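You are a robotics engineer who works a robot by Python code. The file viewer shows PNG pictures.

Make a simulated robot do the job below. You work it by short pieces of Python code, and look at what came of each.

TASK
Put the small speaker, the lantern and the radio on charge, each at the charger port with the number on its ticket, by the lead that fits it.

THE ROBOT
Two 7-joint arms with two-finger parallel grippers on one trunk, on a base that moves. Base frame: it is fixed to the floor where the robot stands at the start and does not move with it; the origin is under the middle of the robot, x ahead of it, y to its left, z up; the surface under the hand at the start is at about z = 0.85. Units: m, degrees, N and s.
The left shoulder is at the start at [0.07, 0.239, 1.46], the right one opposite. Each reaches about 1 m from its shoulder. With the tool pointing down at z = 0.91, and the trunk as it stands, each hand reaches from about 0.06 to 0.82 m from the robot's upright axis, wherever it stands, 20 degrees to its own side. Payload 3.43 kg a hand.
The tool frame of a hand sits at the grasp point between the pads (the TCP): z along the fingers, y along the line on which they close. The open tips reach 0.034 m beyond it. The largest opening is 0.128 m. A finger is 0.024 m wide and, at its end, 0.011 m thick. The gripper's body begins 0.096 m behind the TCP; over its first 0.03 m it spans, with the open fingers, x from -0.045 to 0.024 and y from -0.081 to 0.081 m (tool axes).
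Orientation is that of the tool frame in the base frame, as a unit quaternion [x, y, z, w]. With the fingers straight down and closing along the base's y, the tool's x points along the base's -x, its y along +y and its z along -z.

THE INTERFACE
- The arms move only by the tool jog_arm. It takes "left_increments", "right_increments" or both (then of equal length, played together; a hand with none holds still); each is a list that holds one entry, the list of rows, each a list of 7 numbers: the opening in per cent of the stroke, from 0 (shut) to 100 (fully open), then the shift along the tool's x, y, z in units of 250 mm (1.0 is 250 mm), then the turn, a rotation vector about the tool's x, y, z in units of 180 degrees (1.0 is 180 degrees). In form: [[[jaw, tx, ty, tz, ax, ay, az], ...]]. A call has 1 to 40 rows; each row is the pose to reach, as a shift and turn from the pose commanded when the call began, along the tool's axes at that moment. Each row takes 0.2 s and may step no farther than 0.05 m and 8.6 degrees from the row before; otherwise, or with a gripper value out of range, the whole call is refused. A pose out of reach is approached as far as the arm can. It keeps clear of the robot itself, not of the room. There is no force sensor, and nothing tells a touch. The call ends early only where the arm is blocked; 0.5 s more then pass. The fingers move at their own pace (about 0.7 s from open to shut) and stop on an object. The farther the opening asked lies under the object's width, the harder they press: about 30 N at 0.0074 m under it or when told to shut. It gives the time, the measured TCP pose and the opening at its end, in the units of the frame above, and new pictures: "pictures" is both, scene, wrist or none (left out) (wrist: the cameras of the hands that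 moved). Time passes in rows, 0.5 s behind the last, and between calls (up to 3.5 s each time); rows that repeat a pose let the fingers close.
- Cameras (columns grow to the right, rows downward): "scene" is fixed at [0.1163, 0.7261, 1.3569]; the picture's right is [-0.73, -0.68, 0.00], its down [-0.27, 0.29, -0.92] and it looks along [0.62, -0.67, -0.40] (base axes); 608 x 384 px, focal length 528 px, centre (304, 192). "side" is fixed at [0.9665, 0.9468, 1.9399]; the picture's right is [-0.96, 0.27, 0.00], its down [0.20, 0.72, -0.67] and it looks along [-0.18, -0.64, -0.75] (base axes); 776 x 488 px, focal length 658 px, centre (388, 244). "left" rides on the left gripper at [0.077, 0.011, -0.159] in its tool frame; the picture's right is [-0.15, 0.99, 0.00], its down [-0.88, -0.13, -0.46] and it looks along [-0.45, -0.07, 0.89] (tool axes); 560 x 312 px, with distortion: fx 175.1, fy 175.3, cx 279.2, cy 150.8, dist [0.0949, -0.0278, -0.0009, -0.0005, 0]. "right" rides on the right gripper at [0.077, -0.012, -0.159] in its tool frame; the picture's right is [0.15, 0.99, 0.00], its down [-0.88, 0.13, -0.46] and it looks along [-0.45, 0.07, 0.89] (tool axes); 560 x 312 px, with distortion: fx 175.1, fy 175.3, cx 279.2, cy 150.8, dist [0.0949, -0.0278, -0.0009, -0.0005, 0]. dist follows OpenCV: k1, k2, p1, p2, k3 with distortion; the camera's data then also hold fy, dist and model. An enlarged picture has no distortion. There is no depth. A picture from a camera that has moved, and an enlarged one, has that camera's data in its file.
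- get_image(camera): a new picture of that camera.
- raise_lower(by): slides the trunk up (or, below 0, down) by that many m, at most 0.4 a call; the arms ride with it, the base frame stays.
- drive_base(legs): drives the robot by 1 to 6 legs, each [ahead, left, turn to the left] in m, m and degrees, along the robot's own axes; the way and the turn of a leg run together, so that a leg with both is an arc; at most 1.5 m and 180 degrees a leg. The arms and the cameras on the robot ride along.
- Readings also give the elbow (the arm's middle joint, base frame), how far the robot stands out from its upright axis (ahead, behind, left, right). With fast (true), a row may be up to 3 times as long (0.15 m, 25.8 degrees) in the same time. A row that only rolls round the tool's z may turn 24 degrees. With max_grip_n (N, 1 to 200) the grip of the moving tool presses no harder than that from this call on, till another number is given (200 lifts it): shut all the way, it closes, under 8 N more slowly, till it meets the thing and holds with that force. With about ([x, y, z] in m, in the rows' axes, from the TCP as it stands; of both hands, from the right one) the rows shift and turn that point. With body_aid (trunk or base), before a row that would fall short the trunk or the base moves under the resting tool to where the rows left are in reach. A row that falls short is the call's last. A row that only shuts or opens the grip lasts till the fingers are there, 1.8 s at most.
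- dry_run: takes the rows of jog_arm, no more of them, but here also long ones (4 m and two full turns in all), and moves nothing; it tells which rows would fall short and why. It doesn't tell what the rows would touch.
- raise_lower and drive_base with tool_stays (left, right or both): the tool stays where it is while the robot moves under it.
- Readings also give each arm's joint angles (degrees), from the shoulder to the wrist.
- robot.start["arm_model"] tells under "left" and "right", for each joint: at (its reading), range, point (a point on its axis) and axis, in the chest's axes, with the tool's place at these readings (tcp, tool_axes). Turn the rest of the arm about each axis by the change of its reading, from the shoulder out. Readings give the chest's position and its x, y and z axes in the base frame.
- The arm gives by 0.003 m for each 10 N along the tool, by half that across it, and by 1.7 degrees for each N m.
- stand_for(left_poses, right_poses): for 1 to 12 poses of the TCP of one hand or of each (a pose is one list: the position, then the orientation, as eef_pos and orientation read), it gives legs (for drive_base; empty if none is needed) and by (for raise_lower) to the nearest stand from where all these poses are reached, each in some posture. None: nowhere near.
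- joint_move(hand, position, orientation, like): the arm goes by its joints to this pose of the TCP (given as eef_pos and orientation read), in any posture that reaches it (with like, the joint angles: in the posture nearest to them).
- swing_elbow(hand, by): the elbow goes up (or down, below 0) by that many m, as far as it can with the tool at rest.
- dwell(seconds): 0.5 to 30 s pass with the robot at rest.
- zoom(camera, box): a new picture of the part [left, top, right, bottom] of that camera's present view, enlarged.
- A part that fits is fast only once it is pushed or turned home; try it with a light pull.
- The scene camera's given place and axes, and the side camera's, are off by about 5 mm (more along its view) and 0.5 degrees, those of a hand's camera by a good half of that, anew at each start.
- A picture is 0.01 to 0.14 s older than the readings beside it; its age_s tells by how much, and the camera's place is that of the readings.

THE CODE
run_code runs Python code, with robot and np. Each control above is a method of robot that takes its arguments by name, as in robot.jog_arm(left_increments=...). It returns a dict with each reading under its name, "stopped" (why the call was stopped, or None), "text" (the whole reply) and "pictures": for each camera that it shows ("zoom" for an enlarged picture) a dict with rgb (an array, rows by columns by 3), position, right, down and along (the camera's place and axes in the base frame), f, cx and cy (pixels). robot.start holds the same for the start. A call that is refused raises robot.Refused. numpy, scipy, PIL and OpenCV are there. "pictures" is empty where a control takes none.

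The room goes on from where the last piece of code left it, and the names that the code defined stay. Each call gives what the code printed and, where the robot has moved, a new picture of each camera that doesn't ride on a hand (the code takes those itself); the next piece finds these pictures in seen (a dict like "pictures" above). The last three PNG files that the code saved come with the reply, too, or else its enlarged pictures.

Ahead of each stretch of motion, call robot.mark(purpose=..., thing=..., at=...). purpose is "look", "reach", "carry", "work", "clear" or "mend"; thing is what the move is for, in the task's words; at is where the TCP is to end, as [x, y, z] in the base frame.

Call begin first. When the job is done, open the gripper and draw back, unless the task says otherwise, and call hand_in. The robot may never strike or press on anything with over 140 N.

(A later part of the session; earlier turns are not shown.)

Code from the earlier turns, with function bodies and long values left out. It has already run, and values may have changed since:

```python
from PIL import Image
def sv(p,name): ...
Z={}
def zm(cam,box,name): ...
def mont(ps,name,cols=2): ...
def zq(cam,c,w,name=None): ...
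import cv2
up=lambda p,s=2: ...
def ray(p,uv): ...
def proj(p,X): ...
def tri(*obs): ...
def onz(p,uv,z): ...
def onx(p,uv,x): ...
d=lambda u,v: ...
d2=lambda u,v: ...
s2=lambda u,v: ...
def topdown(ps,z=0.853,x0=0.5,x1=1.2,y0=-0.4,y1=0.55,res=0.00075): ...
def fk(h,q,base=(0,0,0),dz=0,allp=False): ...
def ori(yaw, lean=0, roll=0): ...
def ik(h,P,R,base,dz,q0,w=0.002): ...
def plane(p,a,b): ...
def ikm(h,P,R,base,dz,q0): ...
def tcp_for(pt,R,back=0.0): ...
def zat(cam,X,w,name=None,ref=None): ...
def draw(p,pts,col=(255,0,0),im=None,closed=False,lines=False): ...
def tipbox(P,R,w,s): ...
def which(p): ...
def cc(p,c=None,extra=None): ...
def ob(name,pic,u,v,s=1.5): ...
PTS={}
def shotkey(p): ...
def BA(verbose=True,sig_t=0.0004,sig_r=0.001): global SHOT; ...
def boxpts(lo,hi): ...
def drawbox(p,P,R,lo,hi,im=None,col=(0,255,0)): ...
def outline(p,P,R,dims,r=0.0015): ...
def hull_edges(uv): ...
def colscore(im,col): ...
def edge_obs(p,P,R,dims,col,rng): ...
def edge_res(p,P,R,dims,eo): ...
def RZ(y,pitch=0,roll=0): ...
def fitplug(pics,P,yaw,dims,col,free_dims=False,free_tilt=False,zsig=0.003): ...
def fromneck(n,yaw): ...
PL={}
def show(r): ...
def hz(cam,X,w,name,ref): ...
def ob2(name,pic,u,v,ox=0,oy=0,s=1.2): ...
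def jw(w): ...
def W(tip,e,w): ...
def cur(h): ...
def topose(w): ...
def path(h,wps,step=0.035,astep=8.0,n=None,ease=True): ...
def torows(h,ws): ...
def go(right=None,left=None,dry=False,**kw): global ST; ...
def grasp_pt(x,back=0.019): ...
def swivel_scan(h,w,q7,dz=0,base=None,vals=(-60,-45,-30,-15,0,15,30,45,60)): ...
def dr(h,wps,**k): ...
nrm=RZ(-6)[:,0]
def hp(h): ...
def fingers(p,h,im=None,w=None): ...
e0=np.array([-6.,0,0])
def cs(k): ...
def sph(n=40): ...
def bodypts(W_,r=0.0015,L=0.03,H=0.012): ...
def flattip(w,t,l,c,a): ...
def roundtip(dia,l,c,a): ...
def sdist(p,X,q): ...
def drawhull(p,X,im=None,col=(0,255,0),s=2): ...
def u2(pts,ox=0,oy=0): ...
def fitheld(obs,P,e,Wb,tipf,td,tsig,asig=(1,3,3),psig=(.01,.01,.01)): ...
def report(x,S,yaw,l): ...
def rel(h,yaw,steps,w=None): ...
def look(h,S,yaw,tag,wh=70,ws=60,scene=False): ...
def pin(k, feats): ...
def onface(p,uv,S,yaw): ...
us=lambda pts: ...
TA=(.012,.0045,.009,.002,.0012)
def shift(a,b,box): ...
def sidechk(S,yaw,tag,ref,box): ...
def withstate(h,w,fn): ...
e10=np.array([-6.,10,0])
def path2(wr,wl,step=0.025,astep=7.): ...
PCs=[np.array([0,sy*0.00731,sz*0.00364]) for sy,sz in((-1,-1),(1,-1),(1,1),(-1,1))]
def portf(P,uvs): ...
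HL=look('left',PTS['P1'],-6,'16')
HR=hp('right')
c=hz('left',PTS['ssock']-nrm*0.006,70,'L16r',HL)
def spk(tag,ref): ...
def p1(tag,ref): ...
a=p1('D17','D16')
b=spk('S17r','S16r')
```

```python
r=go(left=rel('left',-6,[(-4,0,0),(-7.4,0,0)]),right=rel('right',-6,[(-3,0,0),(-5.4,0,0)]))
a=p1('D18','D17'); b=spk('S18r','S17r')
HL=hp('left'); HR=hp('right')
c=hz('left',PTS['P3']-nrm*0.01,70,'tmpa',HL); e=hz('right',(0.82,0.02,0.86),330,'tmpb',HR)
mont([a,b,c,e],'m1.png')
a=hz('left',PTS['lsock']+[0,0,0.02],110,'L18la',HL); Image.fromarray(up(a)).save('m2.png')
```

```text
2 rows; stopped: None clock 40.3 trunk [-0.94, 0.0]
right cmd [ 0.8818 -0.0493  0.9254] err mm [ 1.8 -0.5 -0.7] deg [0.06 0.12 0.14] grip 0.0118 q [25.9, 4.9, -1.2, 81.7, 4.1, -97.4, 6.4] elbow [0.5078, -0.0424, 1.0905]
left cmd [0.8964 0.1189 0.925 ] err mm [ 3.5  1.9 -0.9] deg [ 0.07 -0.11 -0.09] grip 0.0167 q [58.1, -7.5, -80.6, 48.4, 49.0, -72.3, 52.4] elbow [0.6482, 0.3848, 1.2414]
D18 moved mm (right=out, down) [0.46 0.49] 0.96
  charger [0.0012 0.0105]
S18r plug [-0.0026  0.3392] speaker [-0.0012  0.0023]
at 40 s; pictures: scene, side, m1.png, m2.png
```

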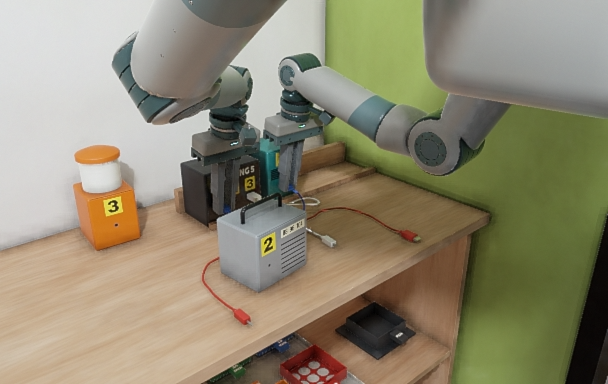

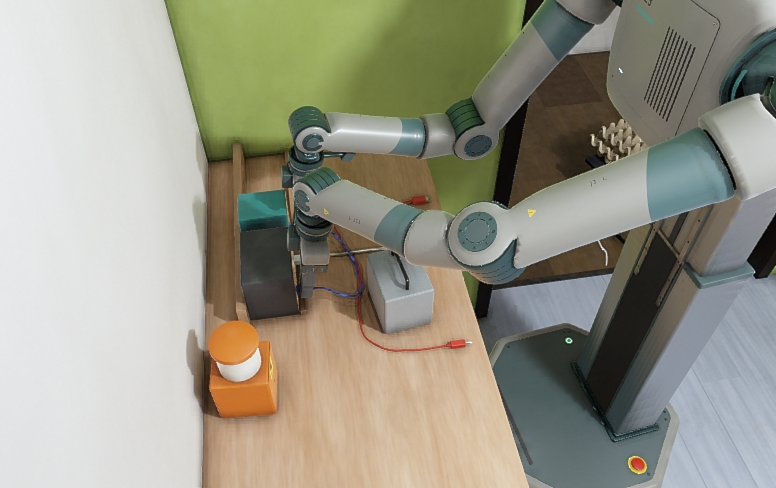

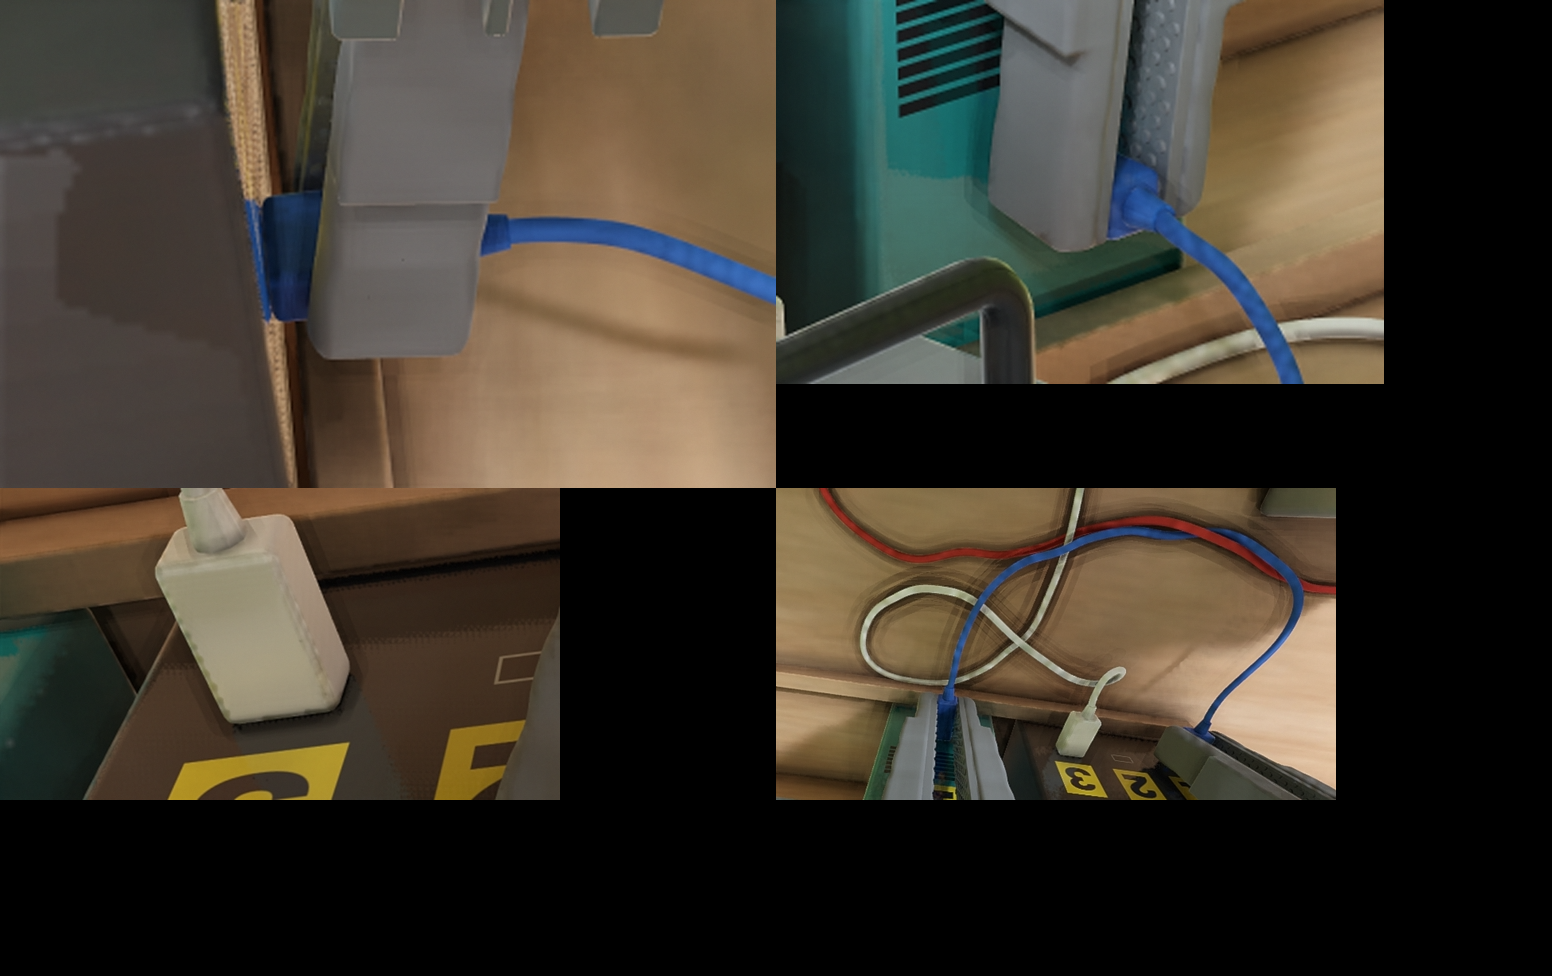

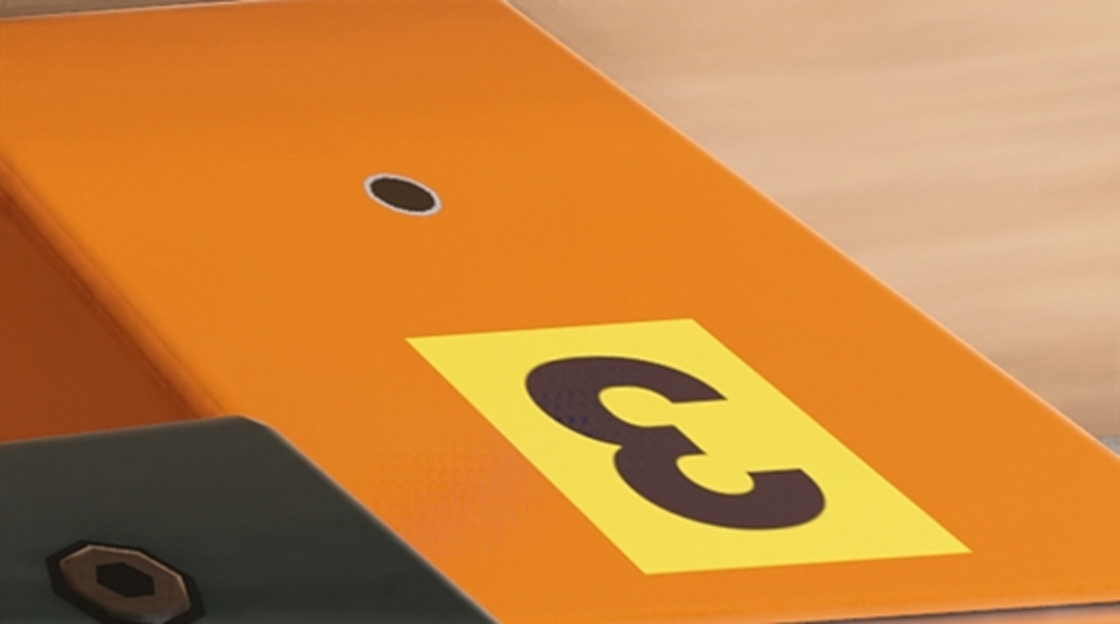

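```python
cr=lambda k,b,s=4: cv2.resize(np.clip(np.asarray(Z[k]['rgb']).astype(float)[b[1]:b[3],b[0]:b[2]]*1.5,0,255).astype(np.uint8),None,fx=s,fy=s,interpolation=cv2.INTER_CUBIC)
mont([cr(k,(220,170,340,340),3) for k in('D15','D16','D17','D18')],'m1.png',4)
print(shift(Z['D17'],Z['D18'],(258,185,305,215))[0]*.155,shift(Z['D17'],Z['D18'],(268,300,305,335))[0]*.155)
zat('scene',PL['rB'][:3],70,'rBs2'); zat('scene',PL['wA'][:3],70,'wAs2'); zat('side',PL['rB'][:3],90,'rBd2')
xr,i1=fitplug(['rBs2','rBd2'],PL['rB'][:3],PL['rB'][3],(.03,.018,.012),'r',zsig=0.0005)
xw,i2=fitplug(['wAs2'],PL['wA'][:3],PL['wA'][3],(.03,.013,.012),'w',zsig=0.0003)
mont(i1+i2,'m2.png')
```

```text
[0.0362 0.1276] [-0.0004  0.0976]
P [ 0.5808 -0.101   0.8553] yaw 172.1 dims [30. 18. 12.] tilt [-0. -0.] med res 0.84 [50, 41]
P [0.6834 0.03   0.8564] yaw 166.9 dims [30. 13. 12.] tilt [-0. -0.] med res 0.76 [54]
at 40 s; pictures: m1.png, m2.png
```

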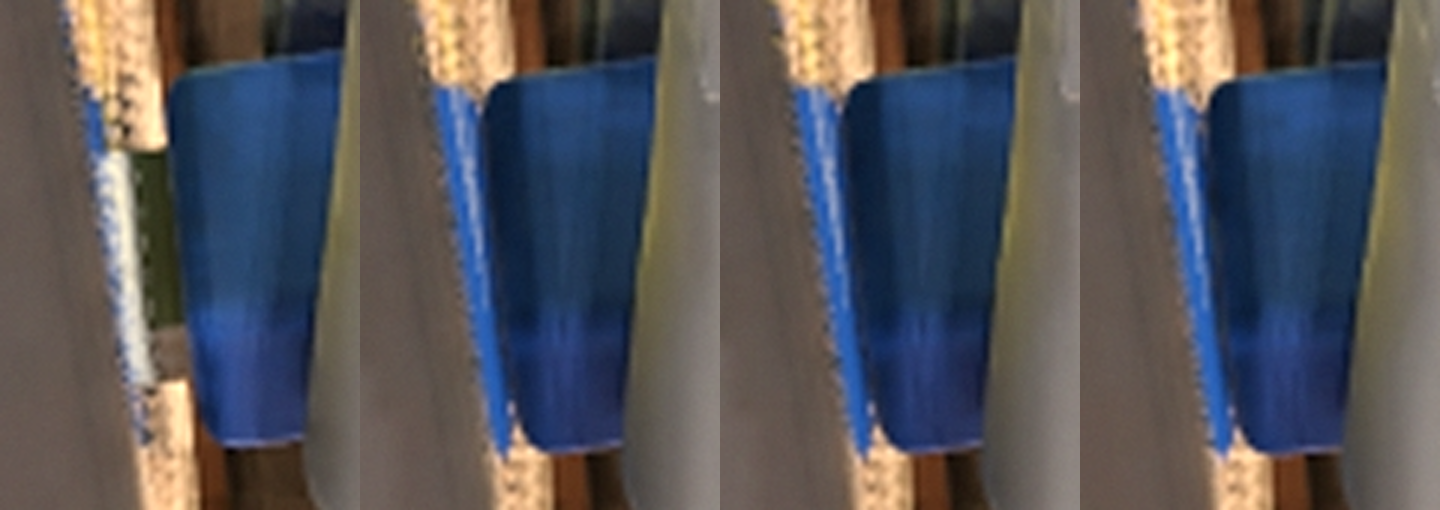

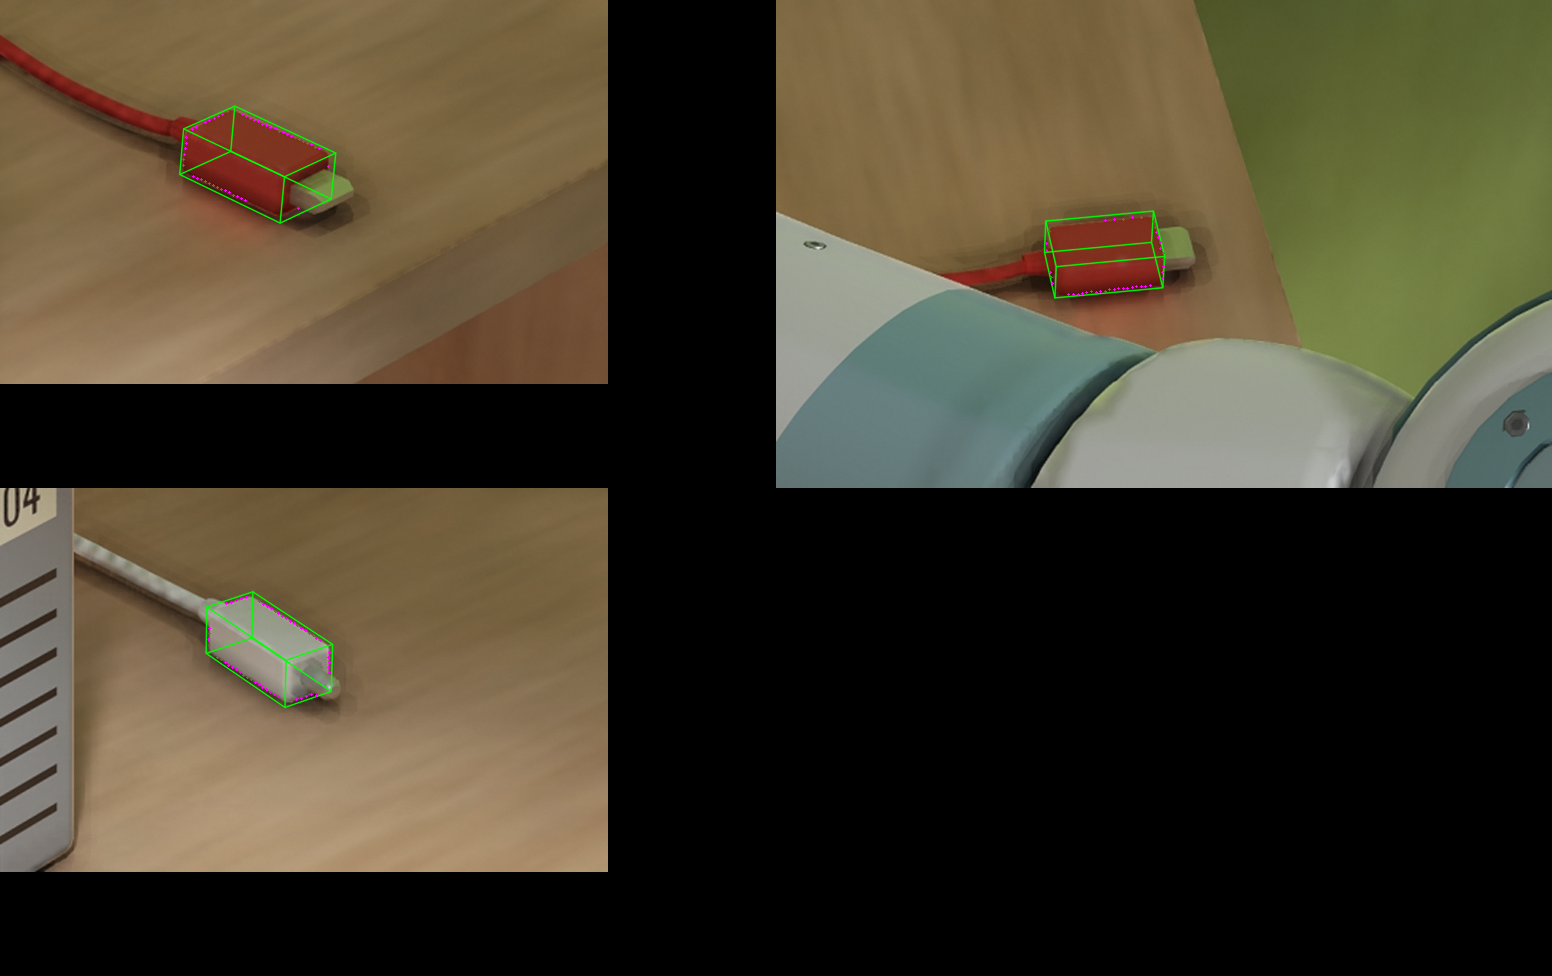

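```python
for n,a in [('lBR',(405,338)),('lBL',(693,318)),('lTL',(973,552)),('lTR',(646,574)),('lsock',(402.5,194.5))]: ob2(n,'L18la',*a)
Image.fromarray(up(Z['S_la'])).save('m1.png')
b=zat('side',(1.046,0.3,1.0),110,'D_cap'); c=zat('scene',(1.046,0.3,0.99),110,'S_cap')
def circ(c_,r_,z): return np.array([[c_[0]+r_*np.cos(t),c_[1]+r_*np.sin(t),z] for t in np.linspace(0,2*np.pi,40)])
ims=[]
for p in(cc(b),cc(c)):
    im=draw(p,circ((1.0457,0.2993),0.042,1.02),lines=True); im=draw(p,circ((1.0457,0.2993),0.042,1.008),(0,255,0),im,lines=True); im=draw(p,circ((1.0457,0.2993),0.035,0.957),(0,0,255),im,lines=True); ims.append(im)
mont(ims,'m2.png')
gR=grasp_pt(np.r_[0.5808,-0.1,0.856,172.8],0.018); e_rB=np.array([172.8-360,0,0]); tR=np.r_[gR[:2],0.8522]
cR=cur('right'); cL=cur('left')
relR=[np.r_[cR[:6],0.026],W(cR[:3]+[-0.002,0,0.012],e10,0.026),W(cR[:3]+[-0.005,0,0.026],e10,0.026)]
relL=[np.r_[cL[:6],0.029],W(cL[:3]+[-0.002,0,0.012],e10,0.029),W(cL[:3]+[-0.005,0,0.026],e10,0.029)]
wr=[W((0.82,-0.10,0.912),(-45,6,0),0.034),W((0.71,-0.14,0.885),(-120,0,0),0.034),W(tR+[0,0,0.022],e_rB,0.034)]
e_cap=np.array([-10.,13,-38]); cap=np.array([1.0457,0.2993,1.022])
wl=[W((0.89,0.17,0.98),(-7,11,-10),0.02),W((0.95,0.26,1.052),(-9,12,-27),0.002),W(cap+[-0.006,0,0.03],e_cap,0.002)]
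pr=withstate('right',relR[-1],lambda:path('right',wr)); pl_=withstate('left',relL[-1],lambda:path('left',wl,step=0.025))
print(len(pr),len(pl_))
pre2=PTS['P2']-nrm*0.031; pre2[2]=0.8915
backR=[W(tR,e_rB,.03),W(tR+[0,0,.022],e_rB,0),W((0.69,-0.12,0.885),(-130,0,0),0),W((0.78,-0.07,0.905),(-70,0,0),0),W((0.83,0.03,0.92),(-25,0,0),0),W((0.865,0.08,0.915),e0,0),W(pre2,e0,0)]
r=go(right=relR+pr+backR,left=relL+pl_,dry=True)
```

```text
24 15
34 rows: every row is in reach
at 40 s; pictures: scene, side, m1.png, m2.png
```

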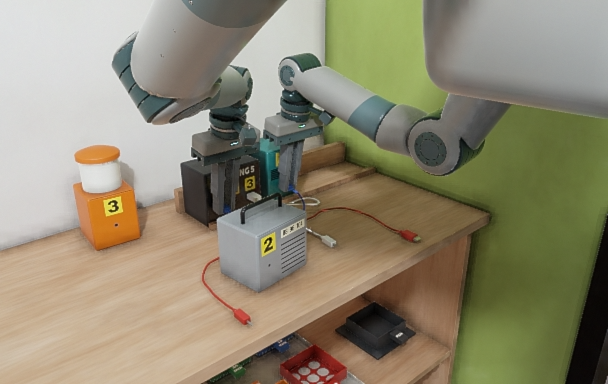

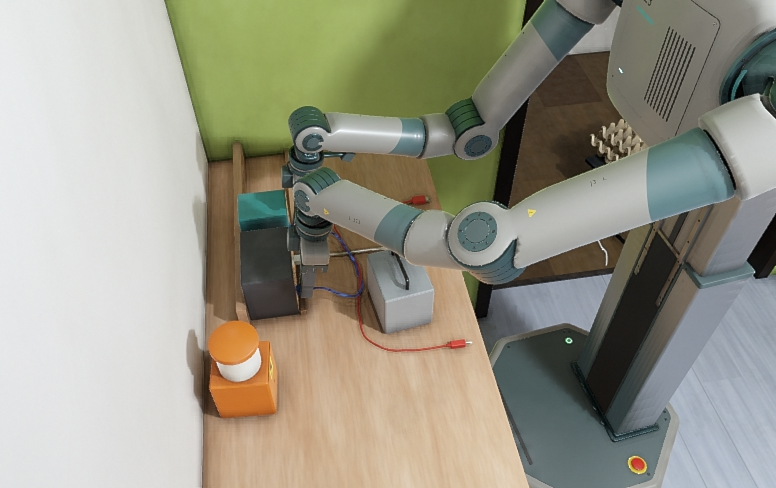

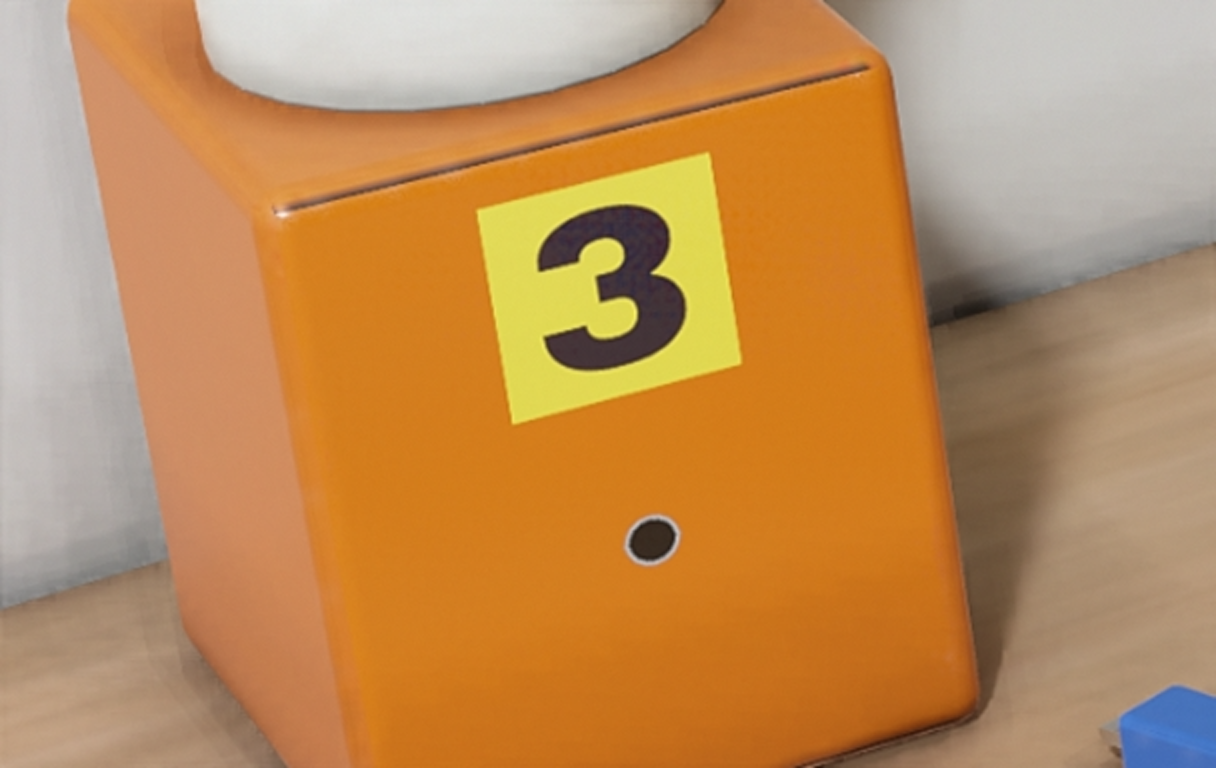

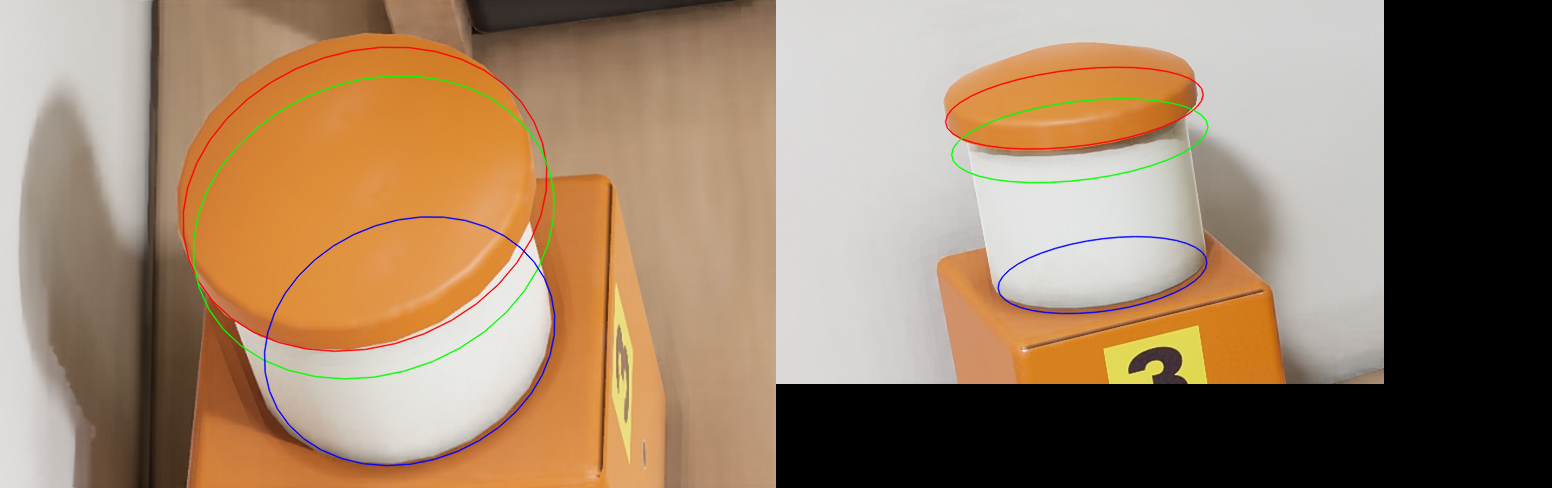

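```python
for n,a in [('lTL',(476,210)),('lTR',(710,152)),('lBR',(742,364)),('lBL',(512,425)),('lsock',(652,539.5))]: ob2(n,'S_la',*a)
for n,a in [('lTR',(616,282)),('lBL',(631,464)),('lsock',(645,455))]: ob(n,'D_cap',*a,2)
cap=np.array([1.047,0.299,1.038])
robot.mark(purpose='clear',thing='blue lead, both plugs',at=list(topose(relR[-1])[0]))
r=go(right=relR,left=relL)
wl=[W((0.888,0.17,0.985),(-7,11,-10),0.02),W((0.95,0.255,1.062),(-9,12,-27),0.002),W(cap+[-0.006,0.004,0.028],e_cap,0.002)]
pr=path('right',wr); pl_=path('left',wl,n=len(pr)-4)
robot.mark(purpose='reach',thing='red lead, charger plug',at=list(topose(W(tR,e_rB,0))[0]))
r=go(right=pr,left=pl_)
HR=hp('right')
a=hz('right',gR+[-0.003,0,0.006],110,'R19',HR)
xB,i1=fitplug(['R19'],np.array([0.5808,-0.1,0.856]),172.8,(.03,.018,.012),'r',zsig=0.0003)
c=zat('scene',gR+[0,0,0.015],80,'S19'); f=zat('side',gR+[0,0,0.015],100,'D19'); e=zat('scene',cap+[0,0,0.01],110,'S19cap')
mont([fingers(cc(a),'right',i1[0]),fingers(cc(c),'right'),fingers(cc(f),'right'),fingers(cc(e),'left')],'m1.png')
```

```text
3 rows; stopped: None clock 41.8 trunk [-0.94, 0.0]
right cmd [ 0.8768 -0.0493  0.9514] err mm [-1.4  0.7 -1. ] deg [0.17 0.11 0.15] grip 0.0262 q [25.9, 5.0, -1.1, 85.9, 4.3, -101.6, 6.6] elbow [0.5049, -0.0469, 1.0927]
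left cmd [0.8914 0.1189 0.951 ] err mm [0.8 2.4 0.6] deg [ 0.17 -0.23 -0.08] grip 0.0291 q [59.8, -5.0, -81.6, 55.6, 50.3, -75.9, 56.2] elbow [0.6585, 0.3942, 1.2488]
24 rows; stopped: None clock 48.9 trunk [-0.94, 0.0]
right cmd [ 0.5987 -0.1023  0.9082] err mm [ 0.5  1.3 -1.5] deg [ 0.01  0.11 -0.02] grip 0.0338 q [-0.9, -10.1, 25.0, 119.6, -9.6, -114.2, 158.0] elbow [0.3134, 0.0527, 1.0366]
left cmd [1.037  0.3244 1.0921] err mm [-0.6  2.9 -0.1] deg [ 0.31 -0.06  0.07] grip 0.0002 q [64.8, 15.1, -53.3, 41.9, 88.1, -71.4, 6.9] elbow [0.6755, 0.5561, 1.2994]
P [ 0.5791 -0.1005  0.8509] yaw 173.6 dims [30. 18. 12.] tilt [-0.  0.] med res 0.90 [60]
at 49 s; pictures: scene, side, m1.png
```

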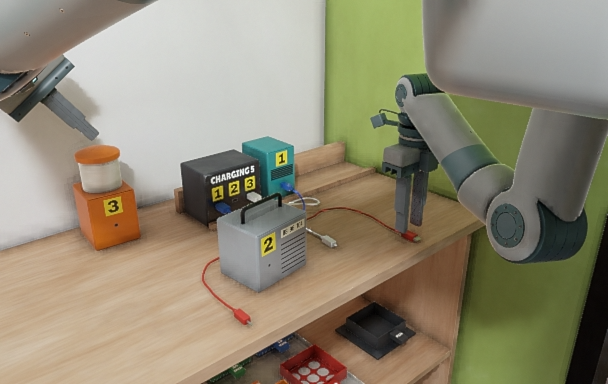

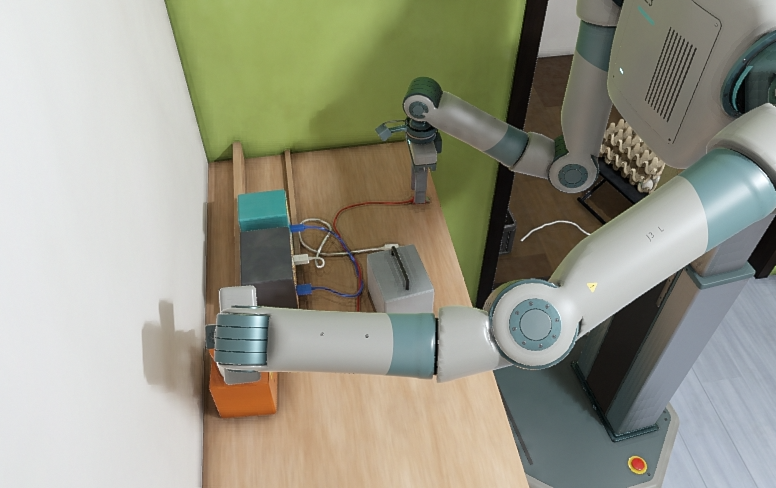

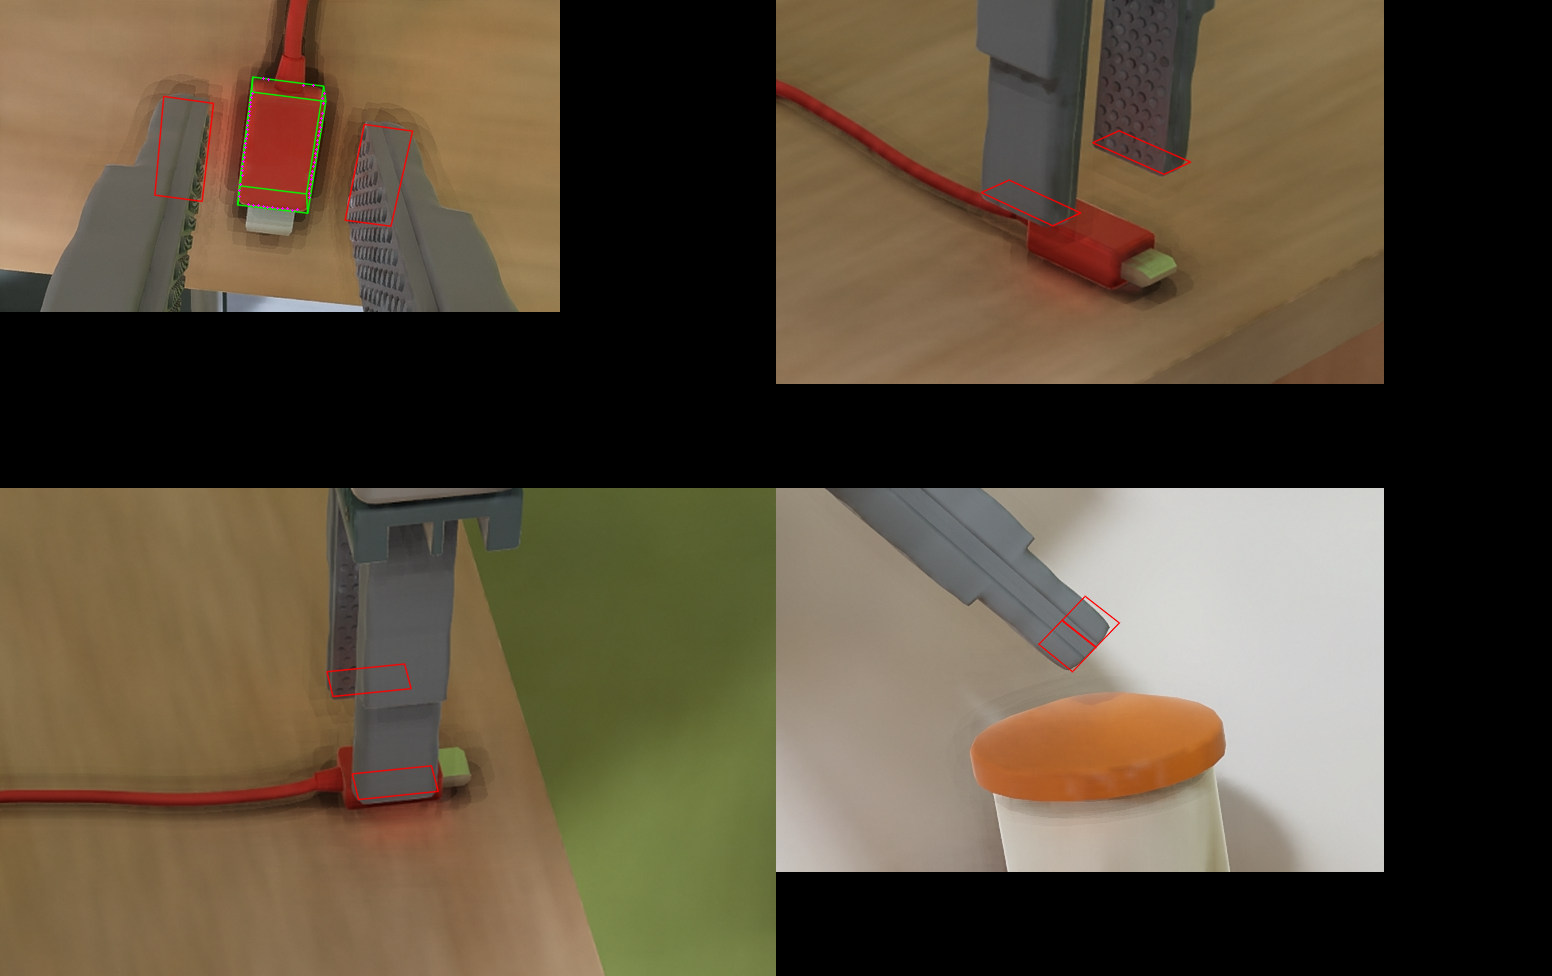

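```python
tR=np.r_[gR[:2]+[0,-0.0005],0.8526]
r=go(right=path('right',[W(tR,e_rB,0.029)],n=3)+[W(tR,e_rB,0)])
HR=hp('right')
a=hz('right',gR+[-0.006,0,0.003],94,'R20',HR); c=zat('scene',gR+[0,0,0.01],70,'S20'); f=zat('side',gR+[0,0,0.01],90,'D20')
g_=zat('side',(0.84,0.03,0.87),150,'tmp')
mont([a,fingers(cc(c),'right'),fingers(cc(f),'right'),g_],'m1.png')
```

```text
4 rows; stopped: None clock 50.3 trunk [-0.94, 0.0]
right cmd [ 0.5987 -0.1028  0.8866] err mm [ 0.1  0.6 -0.5] deg [0.12 0.11 0.09] grip 0.0172 q [-1.8, -9.9, 25.4, 116.7, -8.6, -110.6, 158.5] elbow [0.3075, 0.0511, 1.036]
at 50 s; pictures: scene, side, m1.png
```

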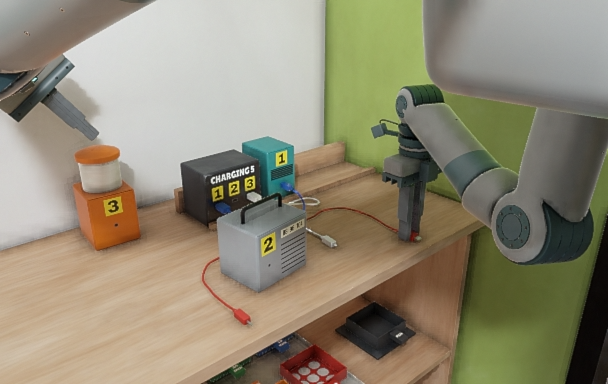

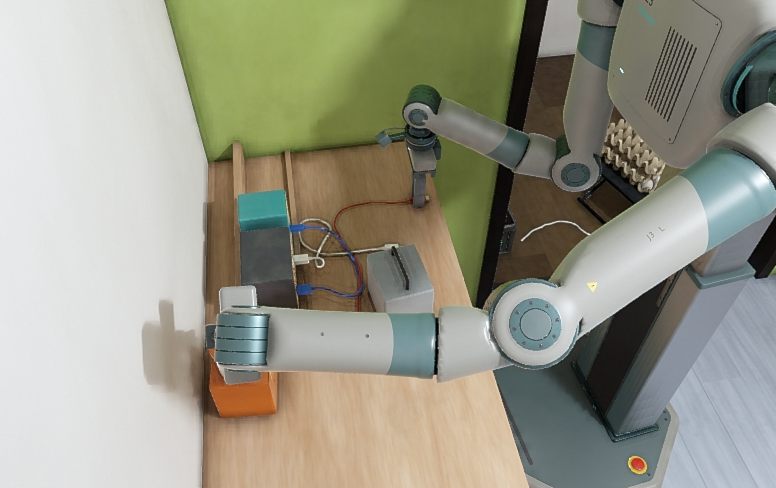

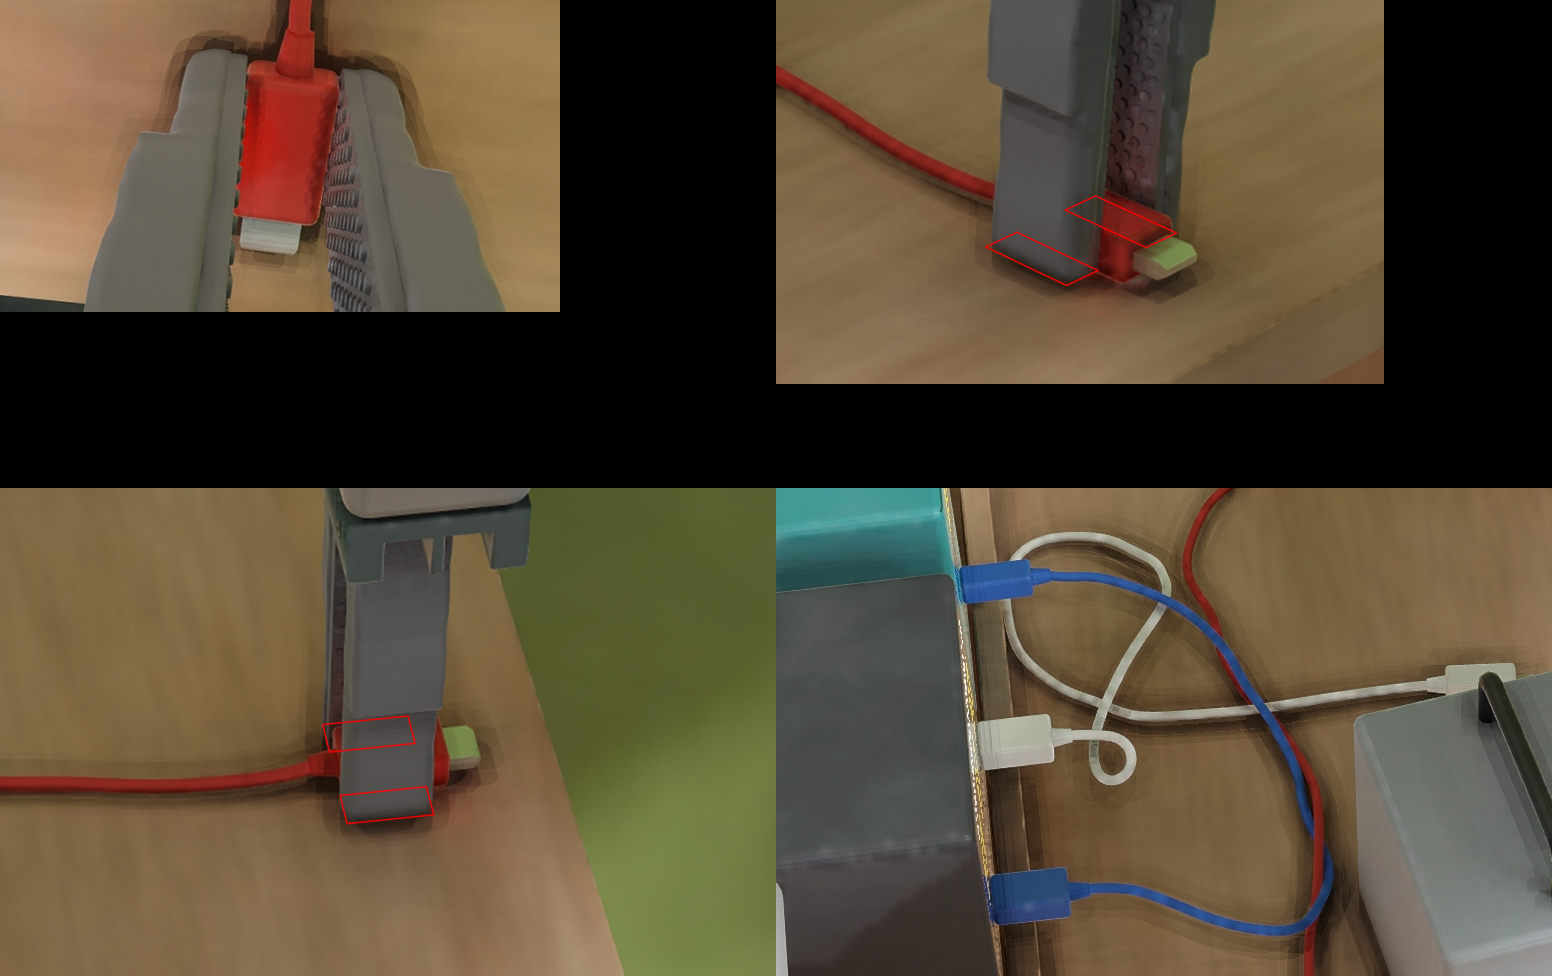

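```python
pre2=PTS['P2']-nrm*0.0295; pre2[2]=0.8918
wp=[W(tR+[0.004,-0.002,.021],(-184,0,0),0),W((0.68,-0.135,0.885),(-135,0,0),0),W((0.775,-0.11,0.90),(-80,0,0),0),W((0.818,-0.01,0.917),(-35,0,0),0),W((0.848,0.07,0.919),(-10,0,0),0),W(pre2+[-0.008,0.001,0.012],e0,0),W(pre2,e0,0)]
pw=path('right',wp)
r=go(right=pw,dry=True)
if 'every row' in r['text']:
    robot.mark(purpose='carry',thing='red lead, charger plug to port 2',at=list(topose(W(PTS['P2']-nrm*0.017,e0,0))[0]))
    r=go(right=pw)
    HR=look('right',PTS['P2'],-6,'21')
    b=zat('scene',(0.922,0.075,0.91),64,'S_ch2'); print(shift(Z['S_ch'],b,(100,115,225,280)))
```

```text
25 rows: every row is in reach
25 rows; stopped: None clock 55.9 trunk [-0.94, 0.0]
right cmd [0.8872 0.0807 0.9258] err mm [-0.4  2.5 -3.8] deg [ 0.23 -0.01 -0.07] grip 0.0168 q [36.1, 5.8, -26.1, 69.6, 19.8, -100.1, 28.7] elbow [0.5661, -0.0358, 1.1336]
(array([-3.4215, -0.9115], dtype=float32), 0.98)
at 56 s; pictures: scene, side, m1.png
```

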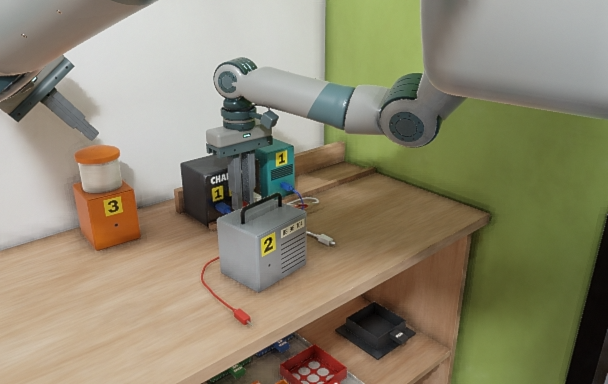

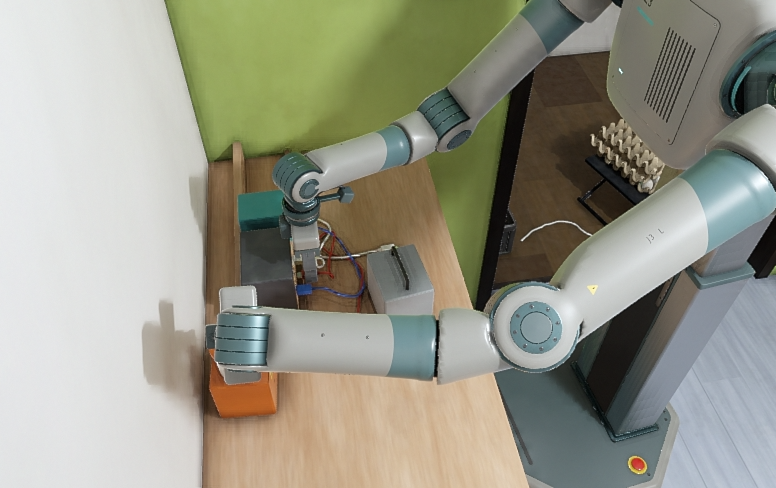

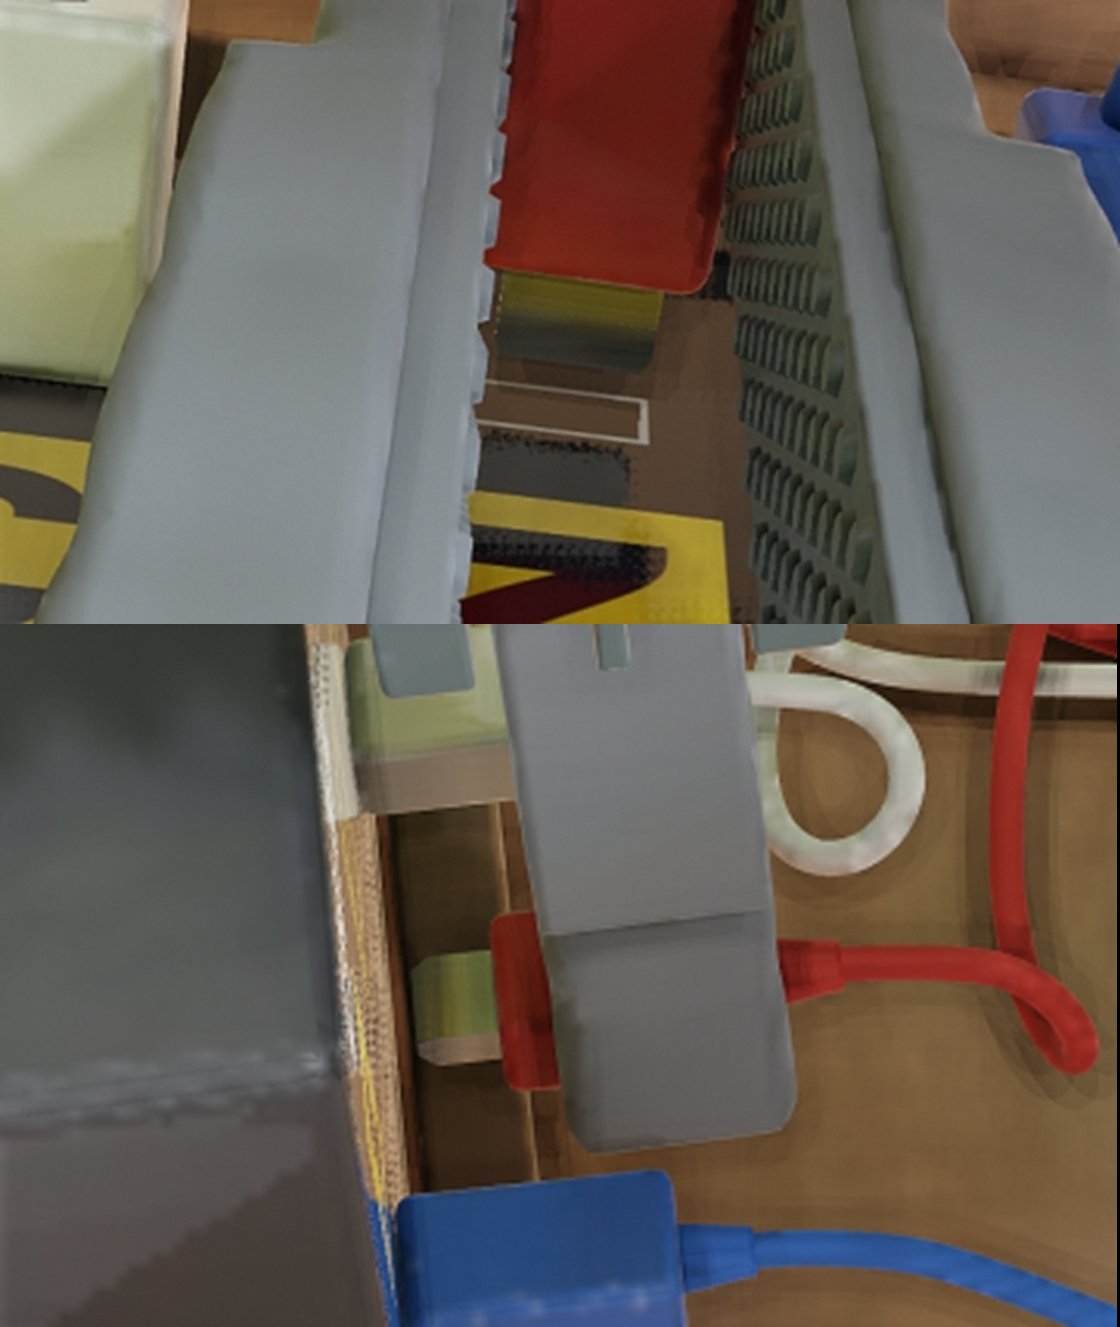

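```python
P2=PTS['P2']+nrm*0.0008
H=pin('H21',[(P2+RZ(-6)@PCs[1],u2((648,399))),(P2+RZ(-6)@PCs[2],u2((649,445))),(PTS['T2BL']+nrm*0.0009,u2((722,521)))])
D=cc(Z['D21'])
obs=[(H,'b',u2([(510,272),(680,293),(714,245),(720,205)])),(H,'t',u2([(503,283),(497,338),(662,301),(654,348),(525,359),(625,371)])),
(D,'t',us([(440,954),(480,950),(412,982),(416,1040),(450,1064),(492,1060)])),(D,'b',us([(510,913),(530,911),(490,935),(502,1040),(528,1089),(555,1087)]))]
x,pt=fitheld(obs,P2-nrm*0.013,(-6,0,0),0.018,flattip,TA,(.0001,.0001,.0002,.0003,.0003),asig=(.7,1,2))
report(x,P2,-6,x[8])
```

```text
pin [-0.4 -0.7  0.1 -0.9  0.4 -0.3] res [-0.4 -0.6 -0.3  0.5  0.6 -0. ]
front [0.9052 0.0796 0.8926] ypr [-5.7 -1.   1.6] tip [12.    4.51  9.14  2.    1.59] sd mm [0.11 0.07 0.12] sd deg [0.4 0.9 1.1]
res mm [-0.17 -0.3   0.02 -0.04 -0.09 -0.19  0.05  0.02 -0.06 -0.15  0.22  0.13  0.04  0.27 -0.1   0.02 -0.32 -0.37  0.15  0.13 -0.43 -0.29]
tip rel socket (along,left,up) mm [-3.19  0.86 -2.13] front [-12.32   0.81  -2.29]
at 56 s; pictures: none, as the robot has not moved
```

```python
robot.mark(purpose='work',thing='red lead, charger plug into port 2',at=list(topose(W(PTS['P2']-nrm*0.017,e0,0))[0]))
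r=go(right=rel('right',-6,[(0.6,-0.7,2.1),(1.8,-0.7,2.1)]))
HR=look('right',PTS['P2'],-6,'22')
print(shift(Z['D21'],Z['D22'],(545,210,610,265))[0]*0.158)
```

```text
2 rows; stopped: None clock 56.9 trunk [-0.94, 0.0]
right cmd [0.889  0.0798 0.9279] err mm [-1.2  1.8 -1.9] deg [ 0.23 -0.01 -0.07] grip 0.0168 q [36.4, 5.8, -25.9, 69.7, 19.9, -100.5, 28.6] elbow [0.5656, -0.0358, 1.1333]
[-2.5216 -3.0676]
at 57 s; pictures: scene, side, m1.png
```

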